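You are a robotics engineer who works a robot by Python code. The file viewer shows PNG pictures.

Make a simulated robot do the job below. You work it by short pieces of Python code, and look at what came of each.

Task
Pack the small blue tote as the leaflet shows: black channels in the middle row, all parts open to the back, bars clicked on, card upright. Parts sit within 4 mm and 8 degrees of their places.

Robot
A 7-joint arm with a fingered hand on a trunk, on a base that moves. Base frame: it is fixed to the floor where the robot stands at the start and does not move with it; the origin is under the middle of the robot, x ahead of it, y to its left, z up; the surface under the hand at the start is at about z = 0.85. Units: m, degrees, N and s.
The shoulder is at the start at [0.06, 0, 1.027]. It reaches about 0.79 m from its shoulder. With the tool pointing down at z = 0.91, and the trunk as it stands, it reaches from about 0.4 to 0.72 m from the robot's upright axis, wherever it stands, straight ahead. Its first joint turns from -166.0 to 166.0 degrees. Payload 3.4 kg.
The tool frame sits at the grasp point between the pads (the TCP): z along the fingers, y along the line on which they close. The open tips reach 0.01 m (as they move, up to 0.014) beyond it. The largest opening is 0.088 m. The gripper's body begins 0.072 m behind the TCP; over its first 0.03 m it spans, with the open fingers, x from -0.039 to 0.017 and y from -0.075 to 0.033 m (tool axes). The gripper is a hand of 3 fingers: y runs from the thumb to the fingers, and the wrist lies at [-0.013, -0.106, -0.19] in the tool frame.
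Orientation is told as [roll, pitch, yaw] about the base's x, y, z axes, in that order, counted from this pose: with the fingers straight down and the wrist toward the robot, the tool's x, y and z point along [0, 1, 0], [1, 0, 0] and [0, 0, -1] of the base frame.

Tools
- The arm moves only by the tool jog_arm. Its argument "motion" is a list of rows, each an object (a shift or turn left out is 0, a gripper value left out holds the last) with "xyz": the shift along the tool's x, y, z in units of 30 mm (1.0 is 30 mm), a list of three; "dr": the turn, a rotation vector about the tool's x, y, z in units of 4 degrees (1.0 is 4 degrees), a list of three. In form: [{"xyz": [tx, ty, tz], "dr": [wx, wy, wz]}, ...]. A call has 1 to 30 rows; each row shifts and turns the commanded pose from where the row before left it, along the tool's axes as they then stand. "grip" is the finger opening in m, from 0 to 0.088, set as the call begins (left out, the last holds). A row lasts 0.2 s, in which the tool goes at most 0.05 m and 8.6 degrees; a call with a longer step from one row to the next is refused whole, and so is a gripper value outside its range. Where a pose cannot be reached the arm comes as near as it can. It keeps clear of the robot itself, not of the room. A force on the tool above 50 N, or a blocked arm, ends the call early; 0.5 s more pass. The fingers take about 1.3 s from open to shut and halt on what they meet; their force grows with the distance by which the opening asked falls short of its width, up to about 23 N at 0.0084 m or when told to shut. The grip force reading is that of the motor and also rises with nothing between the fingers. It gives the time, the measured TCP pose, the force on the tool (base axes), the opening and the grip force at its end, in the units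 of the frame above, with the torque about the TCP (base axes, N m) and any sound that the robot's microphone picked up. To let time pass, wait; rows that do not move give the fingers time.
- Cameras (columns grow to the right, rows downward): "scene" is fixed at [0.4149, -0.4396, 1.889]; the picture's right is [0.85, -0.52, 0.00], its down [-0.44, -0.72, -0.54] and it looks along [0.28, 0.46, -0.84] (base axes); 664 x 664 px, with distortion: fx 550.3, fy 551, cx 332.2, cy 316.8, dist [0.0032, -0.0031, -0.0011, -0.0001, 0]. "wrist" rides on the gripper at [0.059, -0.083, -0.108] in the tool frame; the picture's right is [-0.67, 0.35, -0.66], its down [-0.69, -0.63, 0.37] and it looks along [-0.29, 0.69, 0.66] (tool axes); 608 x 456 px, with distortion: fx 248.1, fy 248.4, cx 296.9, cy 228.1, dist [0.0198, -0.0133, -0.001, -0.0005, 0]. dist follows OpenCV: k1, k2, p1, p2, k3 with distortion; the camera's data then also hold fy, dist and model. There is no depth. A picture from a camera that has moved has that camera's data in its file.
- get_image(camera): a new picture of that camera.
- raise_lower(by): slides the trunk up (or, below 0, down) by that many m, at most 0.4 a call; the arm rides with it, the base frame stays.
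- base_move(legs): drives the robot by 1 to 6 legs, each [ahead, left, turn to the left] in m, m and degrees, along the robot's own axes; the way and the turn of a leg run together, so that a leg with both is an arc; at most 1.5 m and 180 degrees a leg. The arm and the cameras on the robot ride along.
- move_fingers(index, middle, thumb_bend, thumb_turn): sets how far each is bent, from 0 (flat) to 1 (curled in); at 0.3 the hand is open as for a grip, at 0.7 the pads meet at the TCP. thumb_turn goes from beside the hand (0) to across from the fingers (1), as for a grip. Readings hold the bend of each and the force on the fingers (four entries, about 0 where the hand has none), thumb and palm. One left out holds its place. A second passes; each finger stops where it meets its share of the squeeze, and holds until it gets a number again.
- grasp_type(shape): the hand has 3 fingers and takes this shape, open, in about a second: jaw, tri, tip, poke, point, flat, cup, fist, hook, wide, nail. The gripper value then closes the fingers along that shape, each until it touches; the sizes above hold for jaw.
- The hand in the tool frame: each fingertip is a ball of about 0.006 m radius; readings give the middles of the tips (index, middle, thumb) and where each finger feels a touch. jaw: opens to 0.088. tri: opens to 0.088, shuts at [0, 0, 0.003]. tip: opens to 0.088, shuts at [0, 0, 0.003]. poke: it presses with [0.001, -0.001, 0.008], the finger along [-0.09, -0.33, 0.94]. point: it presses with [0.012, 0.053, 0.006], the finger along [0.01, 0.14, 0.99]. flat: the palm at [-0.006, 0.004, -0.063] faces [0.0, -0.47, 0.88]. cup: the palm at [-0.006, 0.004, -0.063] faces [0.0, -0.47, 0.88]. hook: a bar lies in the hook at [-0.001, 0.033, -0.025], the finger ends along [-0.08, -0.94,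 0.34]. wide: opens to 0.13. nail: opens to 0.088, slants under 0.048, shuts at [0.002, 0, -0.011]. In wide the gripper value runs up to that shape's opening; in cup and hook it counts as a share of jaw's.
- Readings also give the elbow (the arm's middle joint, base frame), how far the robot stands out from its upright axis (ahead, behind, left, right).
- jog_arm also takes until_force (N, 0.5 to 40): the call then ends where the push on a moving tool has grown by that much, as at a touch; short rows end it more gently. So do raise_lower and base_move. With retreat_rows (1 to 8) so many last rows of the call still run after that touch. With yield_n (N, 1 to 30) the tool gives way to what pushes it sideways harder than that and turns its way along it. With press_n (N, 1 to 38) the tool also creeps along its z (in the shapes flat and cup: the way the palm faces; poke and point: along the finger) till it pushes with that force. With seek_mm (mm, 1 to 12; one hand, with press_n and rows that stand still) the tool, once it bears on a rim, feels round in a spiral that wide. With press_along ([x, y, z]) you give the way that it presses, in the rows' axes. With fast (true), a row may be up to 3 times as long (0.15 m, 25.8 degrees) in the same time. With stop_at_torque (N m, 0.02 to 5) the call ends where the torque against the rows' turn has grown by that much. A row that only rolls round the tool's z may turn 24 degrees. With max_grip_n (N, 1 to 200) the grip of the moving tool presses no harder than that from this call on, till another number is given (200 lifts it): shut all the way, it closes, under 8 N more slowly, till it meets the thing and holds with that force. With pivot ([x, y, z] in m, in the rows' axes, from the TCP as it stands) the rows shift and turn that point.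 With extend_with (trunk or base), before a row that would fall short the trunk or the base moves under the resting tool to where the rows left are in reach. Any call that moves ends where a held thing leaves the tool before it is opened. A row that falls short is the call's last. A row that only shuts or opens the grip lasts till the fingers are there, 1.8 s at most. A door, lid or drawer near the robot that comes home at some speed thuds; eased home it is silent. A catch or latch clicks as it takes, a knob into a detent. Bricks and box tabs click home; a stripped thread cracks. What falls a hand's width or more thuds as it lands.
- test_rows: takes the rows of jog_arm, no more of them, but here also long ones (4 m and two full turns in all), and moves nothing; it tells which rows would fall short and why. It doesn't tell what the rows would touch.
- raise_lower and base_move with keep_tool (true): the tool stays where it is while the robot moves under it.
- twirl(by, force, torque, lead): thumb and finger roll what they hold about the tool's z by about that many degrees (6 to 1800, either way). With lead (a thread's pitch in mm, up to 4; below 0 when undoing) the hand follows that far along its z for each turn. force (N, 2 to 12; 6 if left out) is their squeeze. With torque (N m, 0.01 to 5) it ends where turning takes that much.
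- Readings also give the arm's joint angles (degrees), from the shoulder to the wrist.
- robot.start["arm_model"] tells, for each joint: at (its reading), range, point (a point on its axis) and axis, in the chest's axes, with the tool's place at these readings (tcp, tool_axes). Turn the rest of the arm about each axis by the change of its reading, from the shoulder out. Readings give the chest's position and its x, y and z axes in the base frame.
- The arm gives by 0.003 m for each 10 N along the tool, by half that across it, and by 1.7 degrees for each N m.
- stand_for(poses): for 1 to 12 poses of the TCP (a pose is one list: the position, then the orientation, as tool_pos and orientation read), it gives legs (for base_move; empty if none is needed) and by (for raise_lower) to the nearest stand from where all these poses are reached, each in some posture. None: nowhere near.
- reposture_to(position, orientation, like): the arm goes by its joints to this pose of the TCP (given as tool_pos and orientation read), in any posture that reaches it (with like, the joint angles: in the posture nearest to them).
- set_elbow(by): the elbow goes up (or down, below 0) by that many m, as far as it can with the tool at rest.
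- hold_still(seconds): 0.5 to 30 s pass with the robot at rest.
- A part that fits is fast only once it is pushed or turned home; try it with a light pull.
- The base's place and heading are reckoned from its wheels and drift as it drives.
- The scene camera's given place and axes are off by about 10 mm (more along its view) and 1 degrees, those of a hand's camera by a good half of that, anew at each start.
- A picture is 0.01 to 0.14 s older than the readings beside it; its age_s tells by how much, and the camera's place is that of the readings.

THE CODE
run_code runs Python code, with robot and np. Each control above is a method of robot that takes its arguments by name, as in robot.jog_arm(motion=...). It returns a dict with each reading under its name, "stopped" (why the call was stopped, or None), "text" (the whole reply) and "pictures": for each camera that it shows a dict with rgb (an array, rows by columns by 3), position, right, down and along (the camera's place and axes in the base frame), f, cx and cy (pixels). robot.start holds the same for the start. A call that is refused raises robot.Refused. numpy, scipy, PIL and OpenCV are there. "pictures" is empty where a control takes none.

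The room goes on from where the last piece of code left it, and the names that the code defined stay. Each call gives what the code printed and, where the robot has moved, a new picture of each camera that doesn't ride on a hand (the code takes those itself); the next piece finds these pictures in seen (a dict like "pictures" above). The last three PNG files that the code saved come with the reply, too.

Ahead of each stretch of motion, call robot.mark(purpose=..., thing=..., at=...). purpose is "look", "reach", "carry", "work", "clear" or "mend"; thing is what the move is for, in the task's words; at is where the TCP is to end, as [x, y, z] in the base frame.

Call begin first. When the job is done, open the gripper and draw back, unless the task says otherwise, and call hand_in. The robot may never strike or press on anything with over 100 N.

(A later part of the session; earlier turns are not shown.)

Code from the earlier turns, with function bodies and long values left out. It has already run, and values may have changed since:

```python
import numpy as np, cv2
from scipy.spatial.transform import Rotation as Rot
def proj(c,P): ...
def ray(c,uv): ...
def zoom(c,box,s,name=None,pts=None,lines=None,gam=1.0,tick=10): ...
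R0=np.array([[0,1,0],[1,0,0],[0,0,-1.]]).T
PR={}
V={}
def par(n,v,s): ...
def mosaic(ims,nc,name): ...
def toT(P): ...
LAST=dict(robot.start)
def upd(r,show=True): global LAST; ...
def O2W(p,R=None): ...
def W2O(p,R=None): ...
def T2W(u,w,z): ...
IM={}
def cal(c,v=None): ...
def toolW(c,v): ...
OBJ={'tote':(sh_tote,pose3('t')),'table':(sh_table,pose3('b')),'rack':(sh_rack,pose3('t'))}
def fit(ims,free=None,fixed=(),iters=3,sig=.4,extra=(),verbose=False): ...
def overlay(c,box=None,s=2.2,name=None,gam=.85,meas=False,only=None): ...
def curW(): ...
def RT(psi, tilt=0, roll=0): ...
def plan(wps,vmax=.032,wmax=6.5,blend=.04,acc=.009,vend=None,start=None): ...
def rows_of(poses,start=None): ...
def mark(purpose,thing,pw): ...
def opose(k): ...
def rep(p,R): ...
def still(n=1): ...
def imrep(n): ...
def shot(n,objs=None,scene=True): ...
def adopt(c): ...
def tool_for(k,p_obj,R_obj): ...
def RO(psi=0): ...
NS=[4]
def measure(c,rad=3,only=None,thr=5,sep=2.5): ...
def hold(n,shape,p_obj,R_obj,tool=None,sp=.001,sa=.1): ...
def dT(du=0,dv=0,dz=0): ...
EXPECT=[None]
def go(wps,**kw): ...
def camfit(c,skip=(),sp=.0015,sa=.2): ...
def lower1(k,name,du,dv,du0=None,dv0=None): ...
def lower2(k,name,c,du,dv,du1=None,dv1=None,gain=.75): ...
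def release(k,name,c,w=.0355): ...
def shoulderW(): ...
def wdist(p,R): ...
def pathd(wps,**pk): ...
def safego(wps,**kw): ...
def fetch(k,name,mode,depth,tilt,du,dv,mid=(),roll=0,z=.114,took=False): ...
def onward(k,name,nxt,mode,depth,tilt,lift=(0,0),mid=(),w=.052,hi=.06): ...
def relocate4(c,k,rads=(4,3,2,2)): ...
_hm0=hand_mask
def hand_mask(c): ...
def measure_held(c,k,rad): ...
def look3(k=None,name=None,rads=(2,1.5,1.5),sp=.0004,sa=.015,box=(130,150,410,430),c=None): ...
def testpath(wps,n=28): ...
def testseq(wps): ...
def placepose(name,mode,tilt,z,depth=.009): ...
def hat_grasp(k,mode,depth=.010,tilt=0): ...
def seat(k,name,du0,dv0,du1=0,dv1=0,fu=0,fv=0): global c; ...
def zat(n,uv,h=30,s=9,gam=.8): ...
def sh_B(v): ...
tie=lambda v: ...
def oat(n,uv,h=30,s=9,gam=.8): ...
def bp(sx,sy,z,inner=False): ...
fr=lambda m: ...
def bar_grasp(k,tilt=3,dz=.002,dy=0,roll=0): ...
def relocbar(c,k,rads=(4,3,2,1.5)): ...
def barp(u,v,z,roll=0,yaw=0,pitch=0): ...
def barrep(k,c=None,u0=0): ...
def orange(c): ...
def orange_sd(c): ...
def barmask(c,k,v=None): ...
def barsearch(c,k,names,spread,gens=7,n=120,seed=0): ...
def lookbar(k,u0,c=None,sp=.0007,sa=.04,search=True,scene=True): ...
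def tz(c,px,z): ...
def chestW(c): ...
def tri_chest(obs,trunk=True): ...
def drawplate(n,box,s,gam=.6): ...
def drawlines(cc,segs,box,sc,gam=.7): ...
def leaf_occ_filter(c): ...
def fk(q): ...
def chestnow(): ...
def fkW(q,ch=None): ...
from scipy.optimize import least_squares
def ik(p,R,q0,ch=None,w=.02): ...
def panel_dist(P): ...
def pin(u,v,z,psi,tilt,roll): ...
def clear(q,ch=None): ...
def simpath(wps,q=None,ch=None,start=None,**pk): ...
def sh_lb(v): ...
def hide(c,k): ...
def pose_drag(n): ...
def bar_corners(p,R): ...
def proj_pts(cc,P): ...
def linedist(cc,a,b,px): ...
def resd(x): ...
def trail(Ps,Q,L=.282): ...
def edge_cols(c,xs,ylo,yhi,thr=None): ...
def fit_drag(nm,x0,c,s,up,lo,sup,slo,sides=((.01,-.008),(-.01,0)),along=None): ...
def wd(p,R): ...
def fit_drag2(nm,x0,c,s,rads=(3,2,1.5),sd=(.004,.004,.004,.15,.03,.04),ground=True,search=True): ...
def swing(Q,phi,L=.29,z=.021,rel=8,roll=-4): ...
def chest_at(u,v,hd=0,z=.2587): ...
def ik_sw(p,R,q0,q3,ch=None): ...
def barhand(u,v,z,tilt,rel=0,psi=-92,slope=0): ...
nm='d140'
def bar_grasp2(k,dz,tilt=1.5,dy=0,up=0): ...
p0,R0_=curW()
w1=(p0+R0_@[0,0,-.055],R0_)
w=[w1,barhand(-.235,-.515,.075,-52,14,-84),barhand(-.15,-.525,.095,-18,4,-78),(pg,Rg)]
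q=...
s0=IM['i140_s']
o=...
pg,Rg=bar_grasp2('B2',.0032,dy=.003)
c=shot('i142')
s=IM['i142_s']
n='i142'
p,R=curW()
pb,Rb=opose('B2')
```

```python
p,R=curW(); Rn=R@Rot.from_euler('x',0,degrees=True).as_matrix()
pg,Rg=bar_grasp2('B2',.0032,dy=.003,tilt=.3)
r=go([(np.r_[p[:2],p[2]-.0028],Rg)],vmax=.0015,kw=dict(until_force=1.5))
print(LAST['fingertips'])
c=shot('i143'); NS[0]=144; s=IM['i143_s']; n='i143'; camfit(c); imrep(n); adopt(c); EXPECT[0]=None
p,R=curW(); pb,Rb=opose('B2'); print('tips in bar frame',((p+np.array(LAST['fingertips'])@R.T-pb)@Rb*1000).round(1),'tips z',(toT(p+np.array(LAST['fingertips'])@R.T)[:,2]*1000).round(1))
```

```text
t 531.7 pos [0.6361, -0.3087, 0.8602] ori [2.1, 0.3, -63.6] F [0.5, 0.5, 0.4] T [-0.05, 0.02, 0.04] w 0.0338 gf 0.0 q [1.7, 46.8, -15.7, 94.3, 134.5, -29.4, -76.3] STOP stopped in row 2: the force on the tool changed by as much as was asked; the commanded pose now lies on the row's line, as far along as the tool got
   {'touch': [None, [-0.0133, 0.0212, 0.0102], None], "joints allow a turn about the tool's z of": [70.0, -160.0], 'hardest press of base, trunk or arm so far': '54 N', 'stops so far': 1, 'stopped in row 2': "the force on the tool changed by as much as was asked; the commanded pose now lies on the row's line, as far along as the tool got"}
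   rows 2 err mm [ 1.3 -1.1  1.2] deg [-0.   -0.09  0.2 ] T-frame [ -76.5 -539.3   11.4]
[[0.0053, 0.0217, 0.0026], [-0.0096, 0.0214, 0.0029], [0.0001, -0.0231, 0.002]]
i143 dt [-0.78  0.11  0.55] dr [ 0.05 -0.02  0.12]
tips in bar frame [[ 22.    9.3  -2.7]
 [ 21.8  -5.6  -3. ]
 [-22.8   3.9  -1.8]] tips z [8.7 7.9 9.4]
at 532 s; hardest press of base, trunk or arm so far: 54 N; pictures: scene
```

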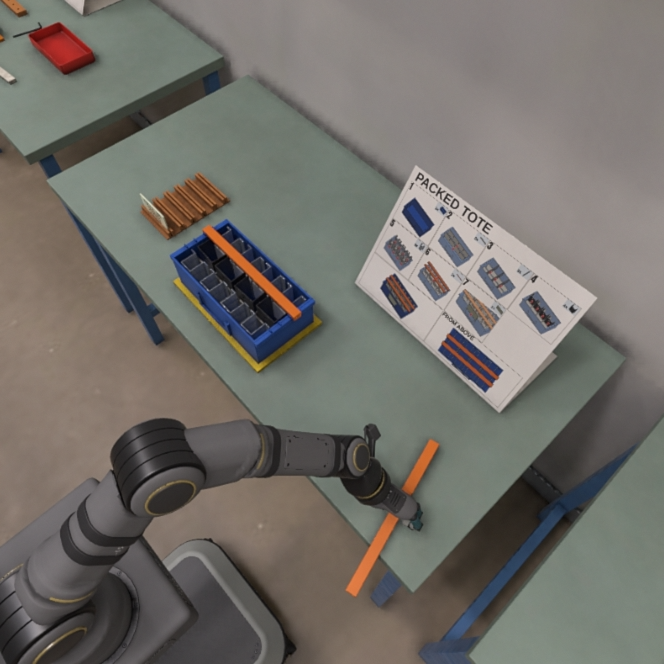

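```python
p,R=curW(); piv=p+R@[0,.014,.003]; pb,Rb=opose('B2'); Q=Rot.from_rotvec(Rb[:,1]*np.radians(-1.6)).as_matrix()
tgt=(piv+Q@(p-piv)+[0,0,.0001],Q@R)
rows=rows_of([W2O(*tgt)])+still(7)
r=upd(robot.jog_arm(motion=rows,grip=0,max_grip_n=16)); print(LAST['fingertips'],LAST['finger forces'])
c=shot('i144'); NS[0]=145; s=IM['i144_s']; n='i144'
p,R=curW(); print('tips z',(toT(p+np.array(LAST['fingertips'])@R.T)[:,2]*1000).round(1))
mosaic([overlay(c,(0,0,608,456),1.6,only=['B2','table']),overlay(c,(230,190,380,340),4.8,only=['B2'])],2,'a4.png')
```

```text
t 533.3 pos [0.6367, -0.3078, 0.8596] ori [2.0, -0.8, -63.8] F [0.3, 0.2, 0.6] T [0.0, 0.01, 0.0] w 0.0152 gf 16.0 q [0.0, 47.1, -17.1, 94.8, 133.2, -29.0, -74.1]  
   {'mean force': [-0.23, 0.4, 1.35], 'touch': [[0.0048, 0.0093, 0.0034], [-0.01, 0.0092, 0.0039], [-0.0003, -0.0105, 0.002]], "joints allow a turn about the tool's z of": [80.0, -170.0], 'hardest press of base, trunk or arm so far': '54 N', 'stops so far': 1}
[[0.0051, 0.013, 0.0031], [-0.009, 0.0136, 0.0028], [-0.0003, -0.0154, 0.0022]] [9.4, 6.5, 0.0, 0.1, 15.4, 0.0]
tips z [8.  7.9 8.3]
at 533 s; hardest press of base, trunk or arm so far: 54 N; pictures: scene, a4.png
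```

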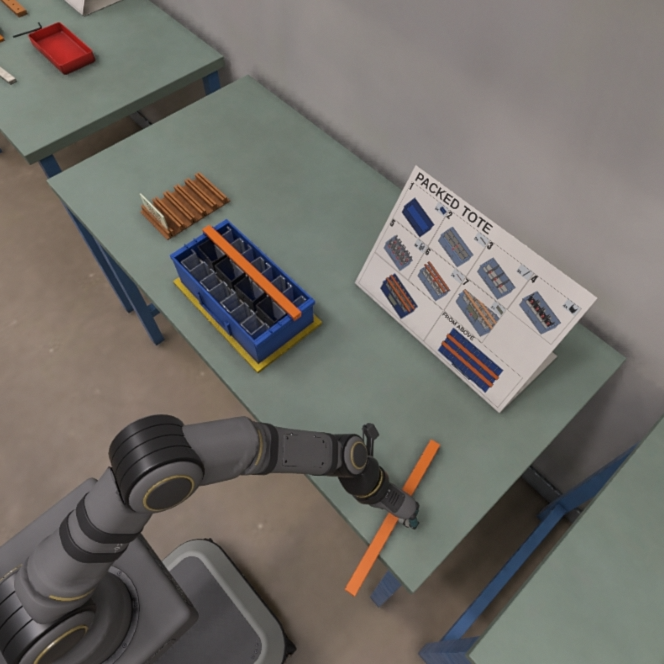

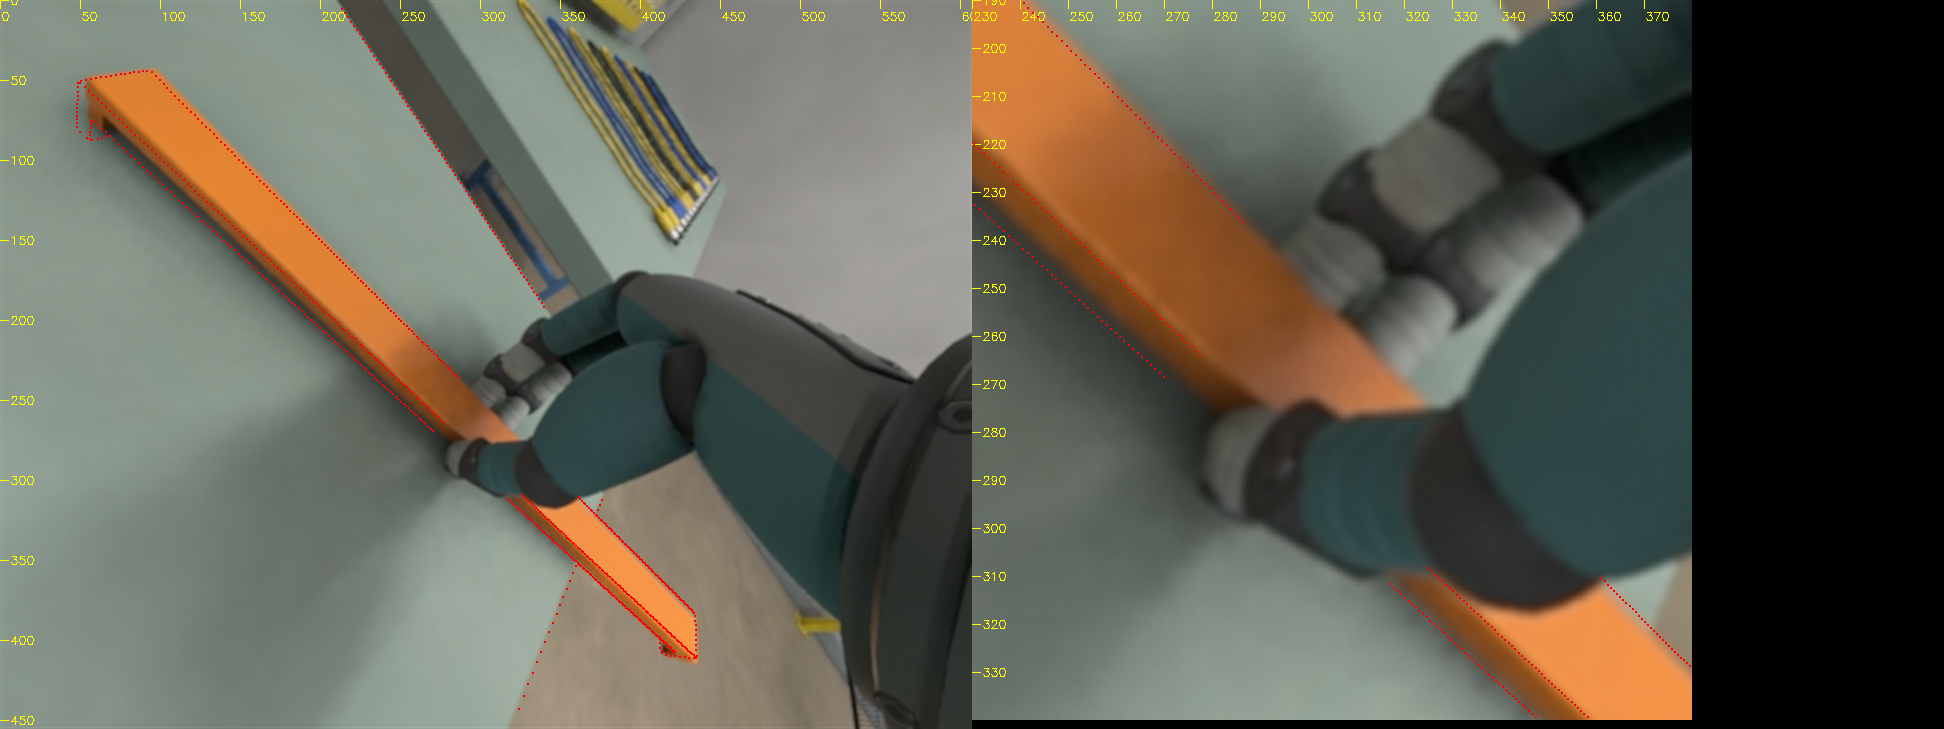

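```python
print({k:round(V[k],4) for k in V if k.startswith('K')}); print(rep(*opose('K1')))
def views(P,maxn=12,dirn=None):
    out=[]
    for n,c_ in IM.items():
        if n.endswith('_s') or 'rd' not in c_ or c_['f']>400: continue
        try: cc=cal(c_)
        except Exception: continue
        d=P-cc['position']; r_=np.linalg.norm(d)
        if d@np.array(cc['along'])/r_<.5: continue
        q=proj(cc,P[None])[0]
        if not(8<q[0]<600 and 8<q[1]<448) or _hm0(c_)[int(q[1]),int(q[0])]: continue
        t=toT(cc['position'])[0]
        if dirn is not None and (-d@dirn)/r_<-.02: continue
        out.append((round(r_,3),n,q.round(0).tolist(),(t*1000).round(0).tolist()))
    return sorted(out)[:maxn]
for sg in (1,-1):
    print(sg)
    for x_ in views(T2W(-.08,sg*.05,.06),14,dT(-1,0,0)): print('  ',x_)
print('card')
for x_ in views(opose('K1')[0]+[0,0,.05] if toT(opose('K1')[0])[0][2]<.02 else opose('K1')[0],10): print('  ',x_)
```

```text
{'KL': np.float64(0.0999), 'KH': np.float64(0.0557), 'KT': np.float64(0.0027), 'K1x': np.float64(0.5305), 'K1y': np.float64(0.5555), 'K1z': np.float64(0.9123), 'K1a': np.float64(0.1899), 'K1p': np.float64(0.0022), 'K1q': np.float64(-0.0014)}
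(array([-13.8, 330.6,  63.5]), array([ 0.13, -0.08, -0.2 ]))
1
   (np.float64(0.109), 'i23', [143.0, 246.0], [-128.0, 34.0, 156.0])
   (np.float64(0.13), 'i63', [73.0, 240.0], [-126.0, 19.0, 178.0])
   (np.float64(0.142), 'i62', [55.0, 253.0], [-124.0, 15.0, 190.0])
   (np.float64(0.155), 'i22', [117.0, 290.0], [-126.0, 35.0, 207.0])
   (np.float64(0.158), 'i63r', [62.0, 266.0], [-127.0, 19.0, 208.0])
   (np.float64(0.161), 'i75', [317.0, 442.0], [-130.0, 157.0, 169.0])
   (np.float64(0.168), 'i21', [111.0, 297.0], [-127.0, 36.0, 221.0])
   (np.float64(0.17), 'i74', [297.0, 446.0], [-129.0, 158.0, 182.0])
   (np.float64(0.182), 'r_C4', [274.0, 447.0], [-129.0, 156.0, 200.0])
   (np.float64(0.187), 'i20', [103.0, 315.0], [-125.0, 38.0, 241.0])
   (np.float64(0.196), 'i17', [97.0, 310.0], [-124.0, 41.0, 251.0])
   (np.float64(0.197), 'i19', [98.0, 316.0], [-127.0, 39.0, 251.0])
   (np.float64(0.198), 'i61', [46.0, 290.0], [-122.0, 16.0, 250.0])
   (np.float64(0.202), 'i18', [96.0, 314.0], [-123.0, 42.0, 257.0])
-1
   (np.float64(0.136), 'i23', [324.0, 395.0], [-128.0, 34.0, 156.0])
   (np.float64(0.144), 'i63', [251.0, 390.0], [-126.0, 19.0, 178.0])
   (np.float64(0.152), 'i62', [231.0, 395.0], [-124.0, 15.0, 190.0])
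   (np.float64(0.155), 'i101', [236.0, 270.0], [-120.0, -125.0, 190.0])
   (np.float64(0.17), 'i63r', [219.0, 392.0], [-127.0, 19.0, 208.0])
   (np.float64(0.176), 'i22', [263.0, 401.0], [-126.0, 35.0, 207.0])
   (np.float64(0.181), 'r_H8', [212.0, 278.0], [-119.0, -126.0, 219.0])
   (np.float64(0.188), 'i21', [250.0, 399.0], [-127.0, 36.0, 221.0])
   (np.float64(0.197), 'i93', [288.0, 201.0], [-115.0, -178.0, 205.0])
   (np.float64(0.206), 'i20', [236.0, 405.0], [-125.0, 38.0, 241.0])
   (np.float64(0.206), 'i61', [182.0, 396.0], [-122.0, 16.0, 250.0])
   (np.float64(0.213), 'i100', [191.0, 290.0], [-120.0, -125.0, 256.0])
   (np.float64(0.216), 'i17', [225.0, 396.0], [-124.0, 41.0, 251.0])
   (np.float64(0.216), 'i19', [226.0, 403.0], [-127.0, 39.0, 251.0])
card
   (np.float64(0.143), 'i33', [227.0, 381.0], [-38.0, 392.0, 191.0])
   (np.float64(0.151), 'i41', [263.0, 316.0], [-71.0, 395.0, 187.0])
   (np.float64(0.198), 'i76', [170.0, 152.0], [-115.0, 299.0, 230.0])
   (np.float64(0.36), 'a0', [87.0, 274.0], [-89.0, 292.0, 413.0])
   (np.float64(0.41), 'i52', [358.0, 121.0], [-72.0, -55.0, 189.0])
   (np.float64(0.418), 'i51', [346.0, 128.0], [-69.0, -55.0, 216.0])
   (np.float64(0.44), 'i50', [324.0, 146.0], [-73.0, -56.0, 264.0])
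   (np.float64(0.471), 'i97', [345.0, 78.0], [-22.0, -123.0, 190.0])
   (np.float64(0.479), 'r_H7', [332.0, 91.0], [-23.0, -123.0, 219.0])
   (np.float64(0.485), 'i101', [376.0, 128.0], [-120.0, -125.0, 190.0])
at 533 s; hardest press of base, trunk or arm so far: 54 N; pictures: none, as the robot has not moved
```

```python
def zq(n,P,h,s,gam=.55,dx=0,dy=0):
    cc=cal(IM[n]); q=proj(cc,P[None])[0].astype(int)+[dx,dy]; box=(max(0,q[0]-h),max(0,q[1]-h),min(608,q[0]+h),min(456,q[1]+h))
    c2=dict(cc); c2['rgb']=(255*(IM[n]['rgb']/255.)**gam).astype(np.uint8); return zoom(c2,box,s)
ims=[zq(n,T2W(-.079,.05,.055),40,8) for n in ('i23','i63','i75')]+[zq(n,T2W(-.079,-.05,.055),40,8) for n in ('i23','i101','i93')]
mosaic(ims,3,'b1.png')
c2=dict(cal(IM['i23'])); c2['rgb']=(255*(IM['i23']['rgb']/255.)**.55).astype(np.uint8); mosaic([zoom(c2,(60,180,400,456),5)],1,'b2.png')
```

```text
at 533 s; hardest press of base, trunk or arm so far: 54 N; pictures: b1.png, b2.png
```

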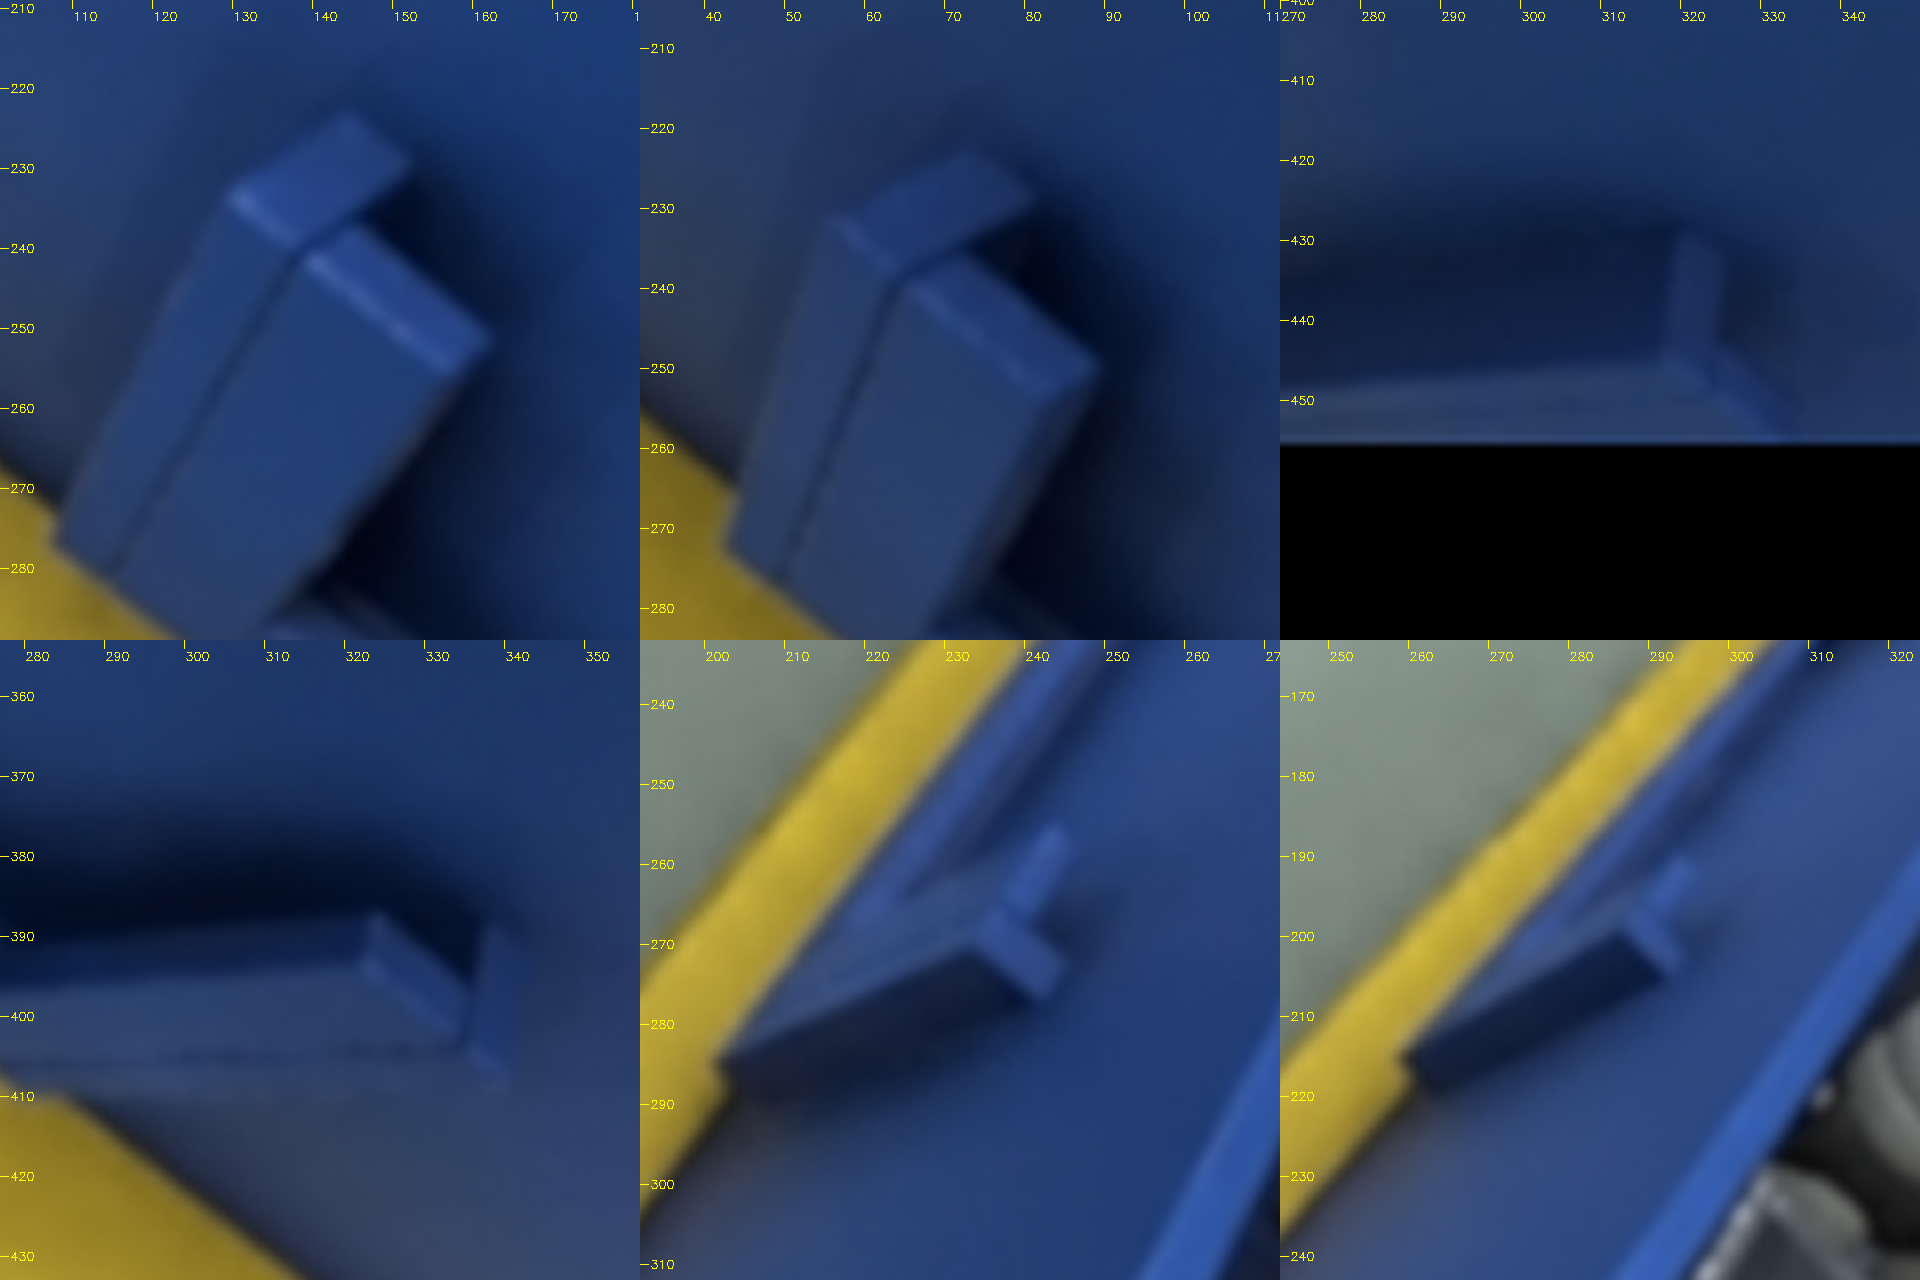

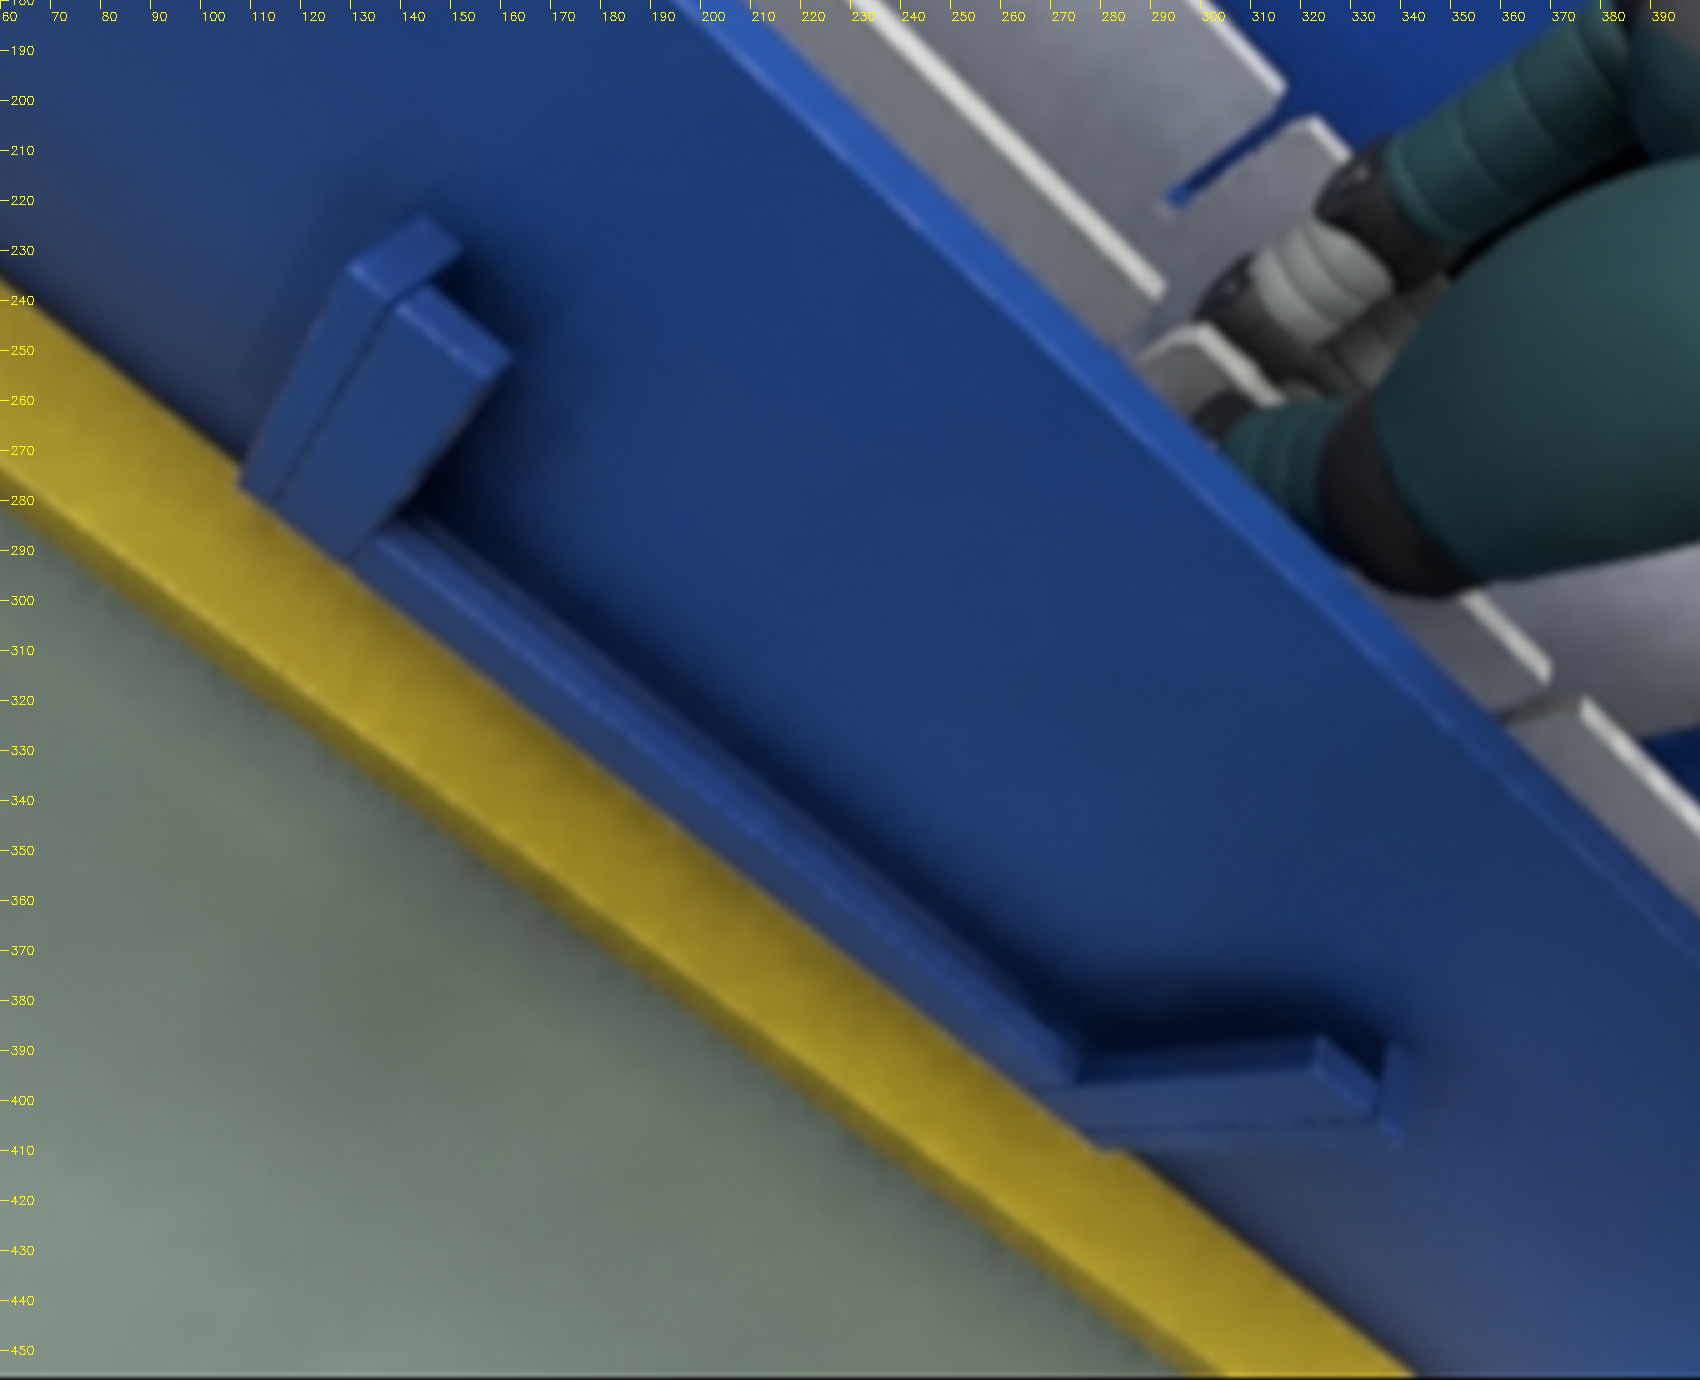

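```python
def hpt(x,sg,key):
    hz,hz0,hd,hs,hv,ht,hl,hc=x; W=V['Wo']
    d={'ow':(0,hv+ht,hz),'iw':(0,hv,hz),'of':(hd,hv+ht,hz),'if':(hd,hv,hz),'lbo':(hs,hv,hz),'lbi':(hs,hl,hz),'lfi':(hd,hl,hz),'bot':(hd,hv+ht,hz0)}[key]
    return np.array([-W-d[0],hc+sg*d[1],d[2]])
OBS=[('i23',1,dict(ow=(144.5,222.5),iw=(152.5,229),of=(129,233),lbo=(145.5,236.5),lbi=(162.5,251),lfi=(157,255.5),bot=(107,277),**{'if':(138,239.5)})),
('i23',-1,dict(iw=(337.5,388),of=(339,409),lbi=(324,386.5),lfi=(321.5,393),bot=(279,410),**{'if':(335.5,404)})),
('i63',1,dict(ow=(73,222),iw=(82,228.5),of=(55.5,231),lbo=(72.5,235.5),lbi=(90,249.5),lfi=(83.5,254),bot=(42,272),**{'if':(64.5,238)})),
('i101',-1,dict(ow=(242.5,277),iw=(245,272.5),of=(233,268.5),lbi=(246,258),lfi=(243,254.5),bot=(201.5,285),**{'if':(236.5,265)})),
('i93',-1,dict(ow=(292.5,205),of=(285.5,198.5),lbi=(296,192),bot=(258.5,215.5))),('i75',1,dict(ow=(319.5,428),of=(318,445)))]
def hres(x):
    r=[]
    for i,(n,sg,d) in enumerate(OBS):
        c_=IM[n]; cc=cal(c_); p,R=c_['objs']['tote'][1](V,c_)
        for k,px in d.items(): r+=list(proj(cc,(p+R@hpt(x[:8],sg,k))[None])[0]+.5-px)
    return np.array(r)
so=least_squares(hres,[.063,.02,.0075,.0045,.051,.003,.044,0],x_scale=.001); print(dict(zip('hz hz0 hd hs hv ht hl hc'.split(),(so.x*1000).round(2)))); print(so.fun.round(1))
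J=so.jac; print((np.sqrt(np.diag(np.linalg.inv(J.T@J)))*.6*1000).round(2))
HX=so.x
c_=IM['i23']; cc=cal(c_)
def onu(cc,px,u):
    d=ray(cc,np.array(px,float))[0]@RO(); o=toT(cc['position'])[0]; return ((o+d*(u-o[0])/d[0])*1000).round(1)
print('ledge front top',onu(cc,(200,334),-V['Wo']-HX[2]),'back top',onu(cc,(200,329.5),-V['Wo']-HX[3]),'front bottom',onu(cc,(200,347),-V['Wo']-HX[2]),'ledge at wall',onu(cc,(200,325),-V['Wo']))
ims=[zq(n,opose('K1')[0]+[0,0,-.025],h,s_,.8) for n,h,s_ in (('i76',110,4),('i41',110,4))]; mosaic(ims,2,'b3.png')
```

```text
{'hz': np.float64(65.68), 'hz0': np.float64(22.26), 'hd': np.float64(7.14), 'hs': np.float64(4.36), 'hv': np.float64(51.12), 'ht': np.float64(3.62), 'hl': np.float64(43.05), 'hc': np.float64(0.21)}
[ 0.7  1.1  0.8  1.5 -0.5  1.9 -1.7  0.9 -0.2  1.7 -0.6  2.2 -0.4  1.1 -0.7  2.6 -0.3 -1.6  0.4 -0.7 -1.2 -0.1 -0.3  0.2  0.6 -0.1 -1.7 -0.3  2.6 -2.4  1.6
 -2.   0.1 -1.5 -0.5 -2.9  0.2 -1.5 -0.6 -1.6  0.6 -1.3 -0.3 -1.3  0.2  1.2  0.7  0.9  0.6  1.9  1.   0.7  0.6  1.2 -0.8  0.5  0.3  0.6  0.6  1.   1.5  0.5
  0.6  1.  -0.1  0.1  1.4 -1.3  0.3 -0.4]
[0.1  0.34 0.06 0.1  0.08 0.1  0.09 0.05]
ledge front top [-83.1   8.1  36.5] back top [-80.3   8.6  33.2] front bottom [-83.1   1.7  24.3] ledge at wall [-75.9   8.5  26.3]
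at 533 s; hardest press of base, trunk or arm so far: 54 N; pictures: b3.png
```

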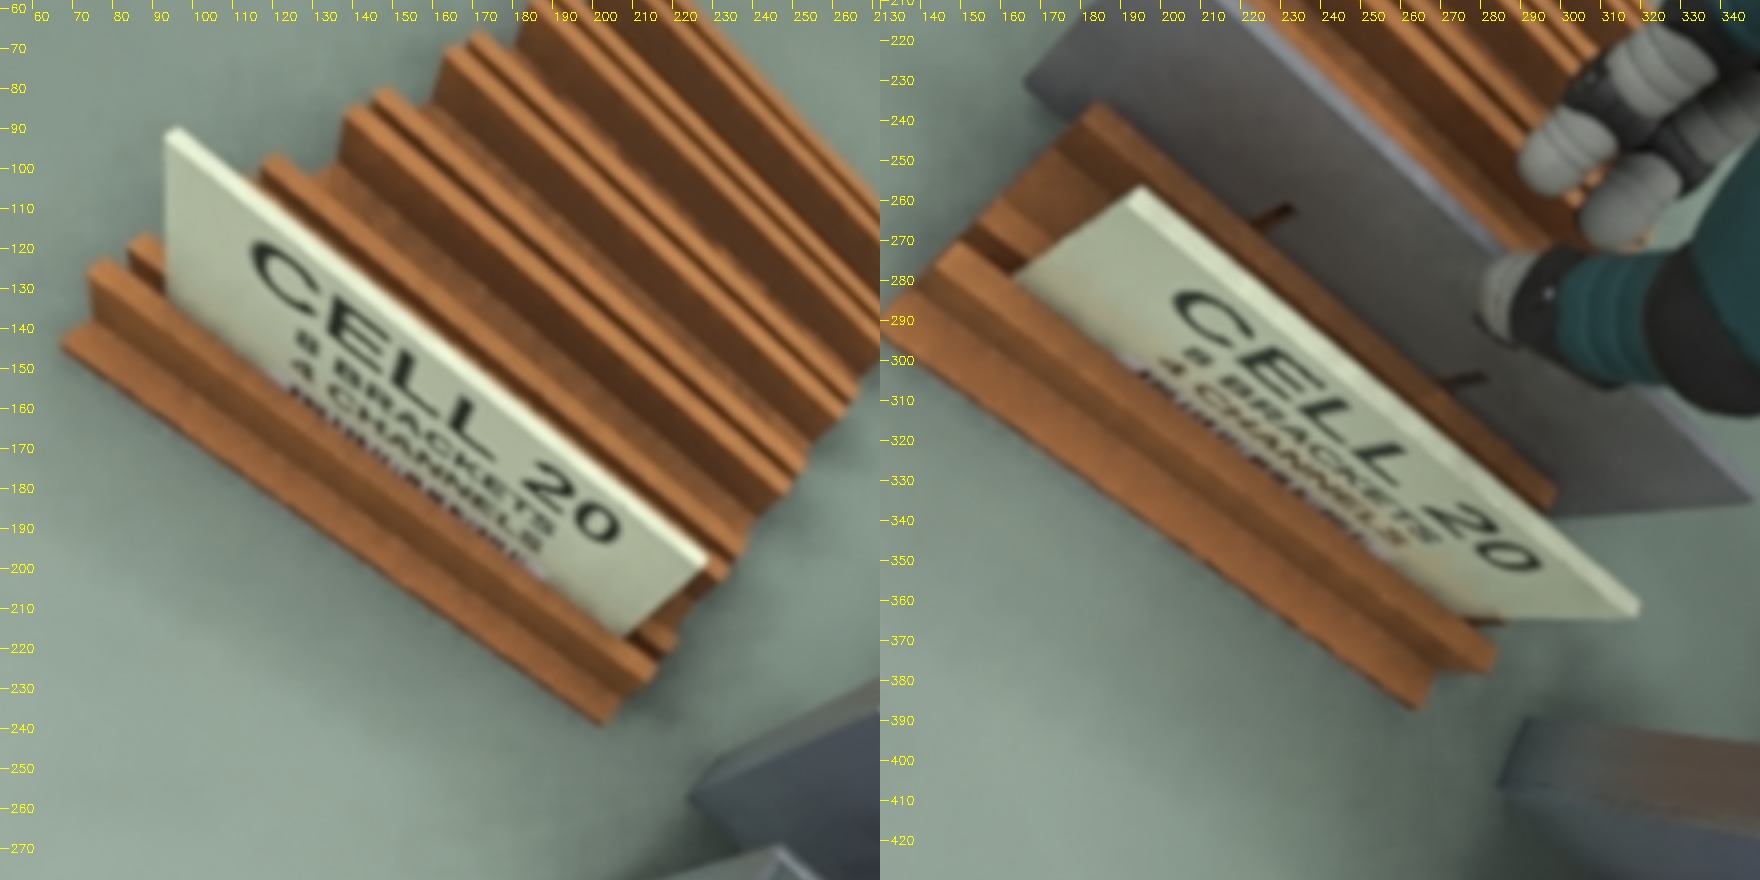

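```python
V['BT']=.007; V['BH']=.015
c=IM['i144']; s=IM['i144_s']; n='i144'; camfit(c,skip=('B2',)); 
p,R=opose('B2'); OBJ['B2']=hold('h144_',sh_B,p,R,tool=toolW(c,V),sp=.001,sa=.03); c['objs']['B2']=OBJ['B2']; s['objs']['B2']=OBJ['B2']; names=['h144_'+a for a in 'xyzapq']
for rad in (4,3,2,1.5):
    measure(c,rad); s['M']={}; measure(s,2,only=['B2']); o=fit([c,s],free=lambda m:m in names or m.startswith(n+'.'))
adopt(c); EXPECT[0]=None; print(o,rep(*opose('B2'))); a,B=OBJ['B2'][1].rel(V); print(a*1000,np.degrees(Rot.from_matrix(B@R0).as_rotvec()))
p0,R0_=curW()
pe,Re=tool_for('B2',*barp(-.0245,.003,.140,roll=-1.8))
w=[(p0+[0,0,.06],R0_),(T2W(-.07,-.42,.15),RT(-55,0,0)),(T2W(-.04,-.2,.175),RT(-20,0,-1)),(pe+[0,0,.02],Re),(pe,Re)]
q=np.array(LAST['joint angles'])
for po,Ro in plan([W2O(*x) for x in w],vmax=.035,wmax=6,blend=.04):
    p,R=O2W(po,Ro); q,e=ik(p,R,q); ends=toT(np.array([p+R@(a+B@[0,sg*.153,-.015]) for sg in (1,-1)]))*1000; print((toT(p)[0]*1000).round(0),ends.round(0).tolist(),q.round(0),round(e,1),round(wd(p,R),3))
```

```text
(452, 0.228) (array([ -81.5, -538.8,   11.4]), array([  1.8 ,   1.45, -75.86]))
[-4.0894  0.1331 -0.2196] [ 2.1703 -0.1999  1.1497]
[ -78. -538.   17.] [[67.0, -501.0, 7.0], [-229.0, -576.0, -2.0]] [  0.  46. -17.  95. 133. -30. -75.] 0.0 0.437
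[ -78. -538.   32.] [[67.0, -501.0, 22.0], [-229.0, -576.0, 13.0]] [  1.  44. -16.  96. 134. -31. -77.] 0.0 0.435
[ -77. -536.   55.] [[67.0, -499.0, 45.0], [-229.0, -575.0, 35.0]] [  1.  40. -15.  96. 135. -33. -80.] 0.0 0.433
[ -77. -523.   80.] [[66.0, -480.0, 69.0], [-227.0, -567.0, 61.0]] [  1.  36. -14.  98. 135. -35. -83.] 0.0 0.428
[ -75. -496.   99.] [[64.0, -442.0, 87.0], [-221.0, -552.0, 82.0]] [ -1.  31. -12. 100. 135. -37. -86.] 0.0 0.421
[ -73. -468.  118.] [[61.0, -403.0, 105.0], [-214.0, -536.0, 102.0]] [ -3.  28. -10. 101. 135. -38. -89.] 0.0 0.416
[ -71. -439.  136.] [[57.0, -363.0, 122.0], [-207.0, -519.0, 121.0]] [ -4.  24.  -8. 102. 136. -40. -92.] 0.0 0.414
[ -68. -409.  149.] [[53.0, -322.0, 133.0], [-196.0, -500.0, 134.0]] [ -6.  22.  -6. 102. 136. -41. -95.] 0.0 0.413
[ -64. -377.  155.] [[48.0, -279.0, 139.0], [-183.0, -479.0, 141.0]] [ -8.  22.  -4. 102. 136. -41. -97.] 0.0 0.414
[ -60. -343.  159.] [[43.0, -236.0, 142.0], [-169.0, -456.0, 145.0]] [-10.  21.  -2. 102. 135. -41. -98.] 0.0 0.416
[ -55. -310.  162.] [[38.0, -194.0, 146.0], [-154.0, -433.0, 150.0]] [ -11.   22.    0.  100.  135.  -42. -100.] 0.0 0.421
[ -50. -277.  166.] [[31.0, -153.0, 149.0], [-137.0, -408.0, 154.0]] [ -13.   23.    2.   98.  136.  -42. -103.] 0.0 0.428
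[ -46. -244.  170.] [[24.0, -112.0, 153.0], [-120.0, -382.0, 158.0]] [ -15.   24.    4.   95.  136.  -42. -106.] 0.0 0.436
[ -42. -210.  173.] [[16.0, -73.0, 155.0], [-104.0, -355.0, 161.0]] [ -16.   26.    6.   92.  136.  -43. -108.] 0.0 0.447
[ -38. -177.  173.] [[9.0, -36.0, 155.0], [-90.0, -326.0, 162.0]] [ -18.   28.    8.   89.  136.  -43. -110.] 0.0 0.458
[ -36. -143.  171.] [[3.0, 0.0, 153.0], [-78.0, -295.0, 160.0]] [ -21.   31.    9.   85.  135.  -44. -110.] 0.0 0.469
[ -33. -109.  168.] [[-3.0, 36.0, 150.0], [-66.0, -263.0, 157.0]] [ -23.   35.   10.   80.  134.  -45. -111.] 0.0 0.482
[-31. -76. 166.] [[-9.0, 71.0, 147.0], [-54.0, -232.0, 155.0]] [ -26.   39.   11.   75.  134.  -46. -113.] 0.0 0.497
[-28. -42. 163.] [[-15.0, 106.0, 144.0], [-42.0, -199.0, 153.0]] [ -28.   43.   12.   68.  133.  -48. -115.] 0.0 0.513
[-26. -12. 161.] [[-21.0, 136.0, 142.0], [-31.0, -169.0, 151.0]] [ -30.   48.   13.   61.  133.  -49. -118.] 0.0 0.528
[-25.   6. 156.] [[-24.0, 154.0, 136.0], [-25.0, -152.0, 146.0]] [ -32.   51.   14.   56.  133.  -50. -120.] 0.0 0.537
[-25.   7. 144.] [[-25.0, 155.0, 125.0], [-24.0, -150.0, 134.0]] [ -32.   52.   13.   56.  132.  -49. -119.] 0.0 0.536
[-25.   7. 140.] [[-25.0, 155.0, 120.0], [-24.0, -150.0, 130.0]] [ -32.   53.   13.   57.  132.  -48. -118.] 0.0 0.536
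at 533 s; hardest press of base, trunk or arm so far: 54 N; pictures: none, as the robot has not moved
```

```python
pe,Re=tool_for('B2',*barp(-.0245,.003,.130,roll=-2,pitch=.5)); w[-2:]=[(pe+[0,0,.028],Re),(pe,Re)]
mark('carry','orange bar',pe)
r=safego(w,vmax=.035,wmax=6,blend=.04)
c=lookbar('B2',-.0245,sp=.001,sa=.06); print(LAST['fingertips'])
mosaic([overlay(c,(0,0,608,456),2,only=['B2','B1','tote'])],1,'b4.png')
```

```text
wrist distance 0.413..0.538
t 538.9 pos [0.5822, 0.2368, 0.975] ori [-2.0, -1.4, 12.1] F [-0.1, -0.6, -0.4] T [-0.02, 0.0, -0.01] w 0.0141 gf 16.4 q [-31.7, 54.8, 13.9, 55.0, 131.6, -48.6, -118.0]  
   {'touch': [[0.0045, 0.0093, 0.0036], [-0.0088, 0.0097, 0.0023], [-0.0012, -0.0101, 0.002]], "joints allow a turn about the tool's z of": [20.0, -40.0], 'hardest press of base, trunk or arm so far': '54 N', 'stops so far': 1}
   rows 23 err mm [ 1.1 -0.6 -3.5] deg [-0.23  0.19 -0.29] T-frame [-23.8   6.3 126.2]
   search -7127 i145 (1633, 0.41) i145 dt [-1.19  0.25 -0.52] dr [ 0.27 -0.04  0.3 ]
   turn in hand [-0.7   0.3  -0.62] shift [ 0.5 -0.   0.3] [8.6, 6.3, 0.0, 0.0, 14.9, 0.0]
   left: du -1.6  hook gap 3.3  underside over rim 15.0
   right: du 1.8  hook gap -2.3  underside over rim 23.1
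   angles [-1.56 -0.09  0.67] centre [-24.4   3.  126.4]
[[0.0054, 0.0123, 0.0028], [-0.009, 0.0136, 0.0028], [-0.0007, -0.0149, 0.0022]]
at 539 s; hardest press of base, trunk or arm so far: 54 N; pictures: scene, a.png, b4.png
```

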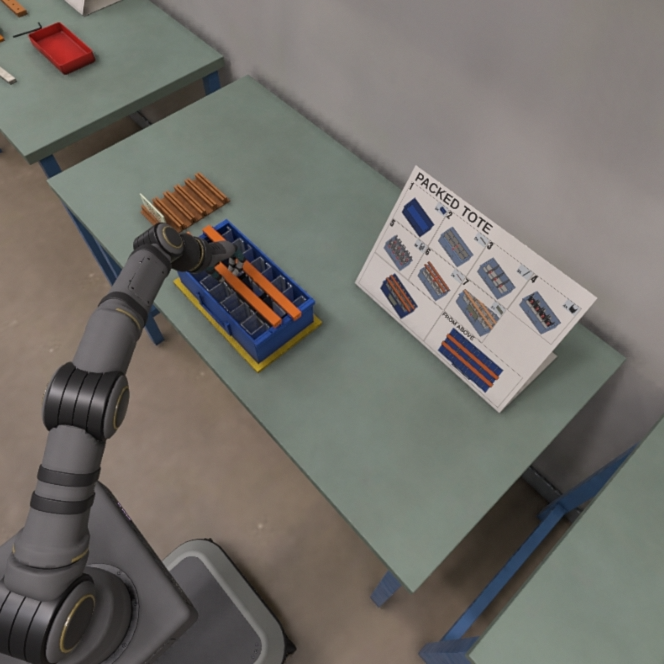

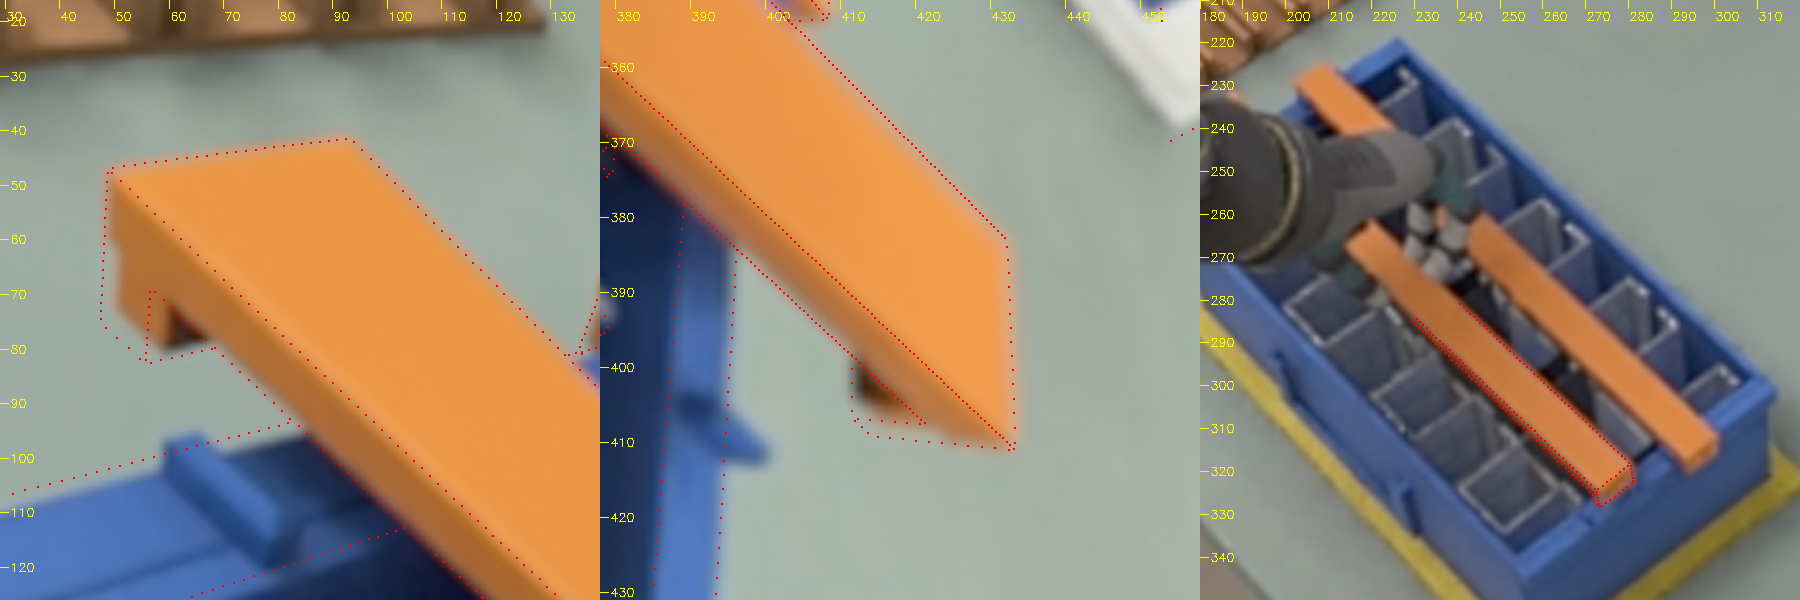

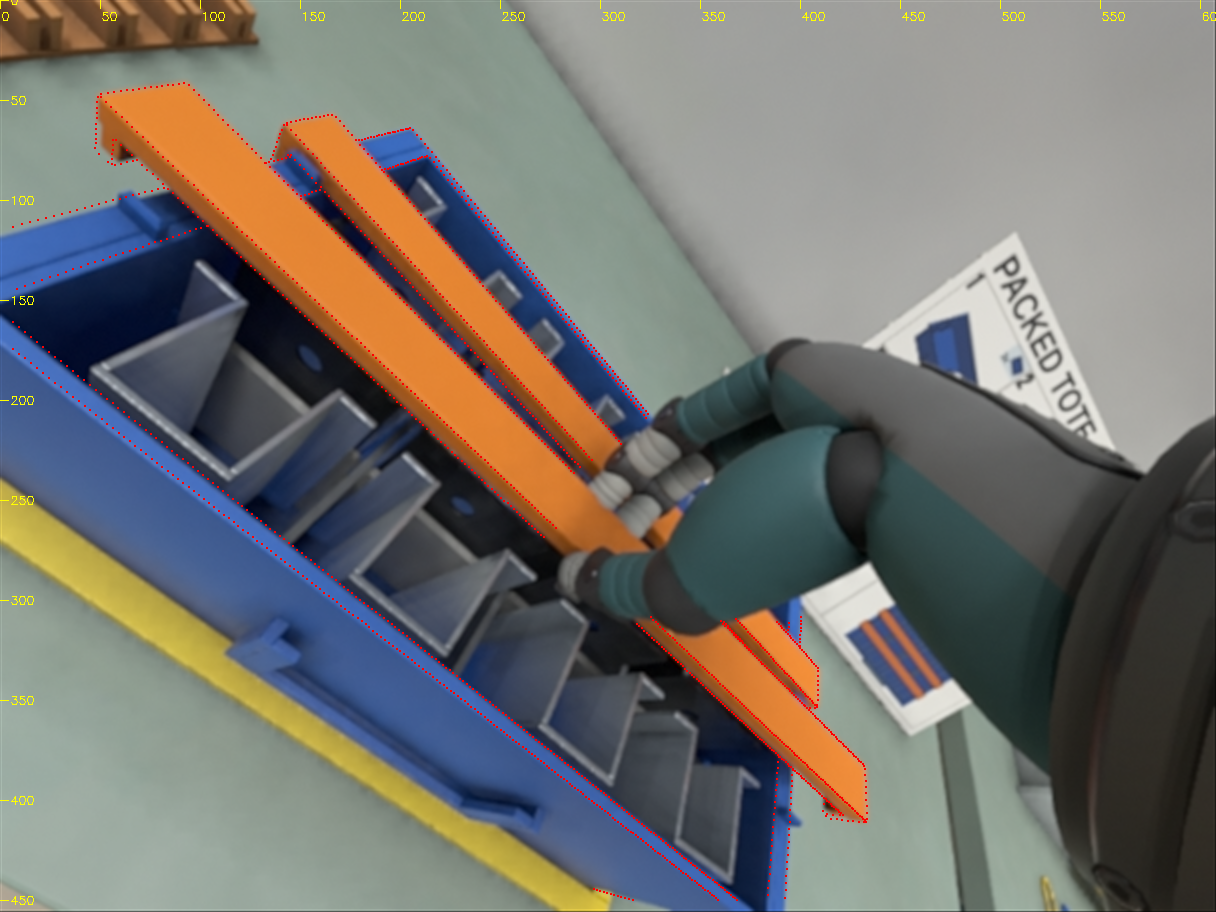

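```python
n=c['nm']
for k in ('lb','leaf','table'): c['objs'].pop(k,None)
for a in 'xyz': PR[n+'.'+a]=(0,.003)
for a in 'abc': PR[n+'.'+a]=(0,np.radians(.6))
for rad in (7,5,4,3,2,1.5):
    c['M']={}; measure(c,rad,only=['tote','frame']); o=fit([c],free=lambda m:m.startswith(n+'.'))
print(o); imrep(n)
for rad in (2,1.5):
    measure(c,rad); c['M'].pop('B1',None); c['M'].pop('B2',None); o=fit([c],free=lambda m:m.startswith(n+'.'))
print(o); imrep(n)
c=lookbar('B2',-.0245,c=c,search=False)
mosaic([overlay(c,(0,0,608,456),2)],1,'b5.png')
```

```text
(416, 0.117)
i145 dt [-1.02  1.55 -0.5 ] dr [0.05 0.05 0.02]
(1000, 0.39)
i145 dt [-0.95  1.91 -0.58] dr [-0.08  0.03 -0.09]
i145 (1543, 0.341) i145 dt [-0.86  1.89 -0.67] dr [-0.07  0.08 -0.11]
   turn in hand [-0.44  0.63 -0.87] shift [-0.4 -0.4 -0.1] [8.6, 6.3, 0.0, 0.0, 14.9, 0.0]
   left: du -1.0  hook gap 3.8  underside over rim 15.2
   right: du 1.7  hook gap -2.8  underside over rim 23.3
   angles [-1.55  0.38  0.51] centre [-24.1   3.5 126.6]
at 539 s; hardest press of base, trunk or arm so far: 54 N; pictures: a.png, b5.png
```

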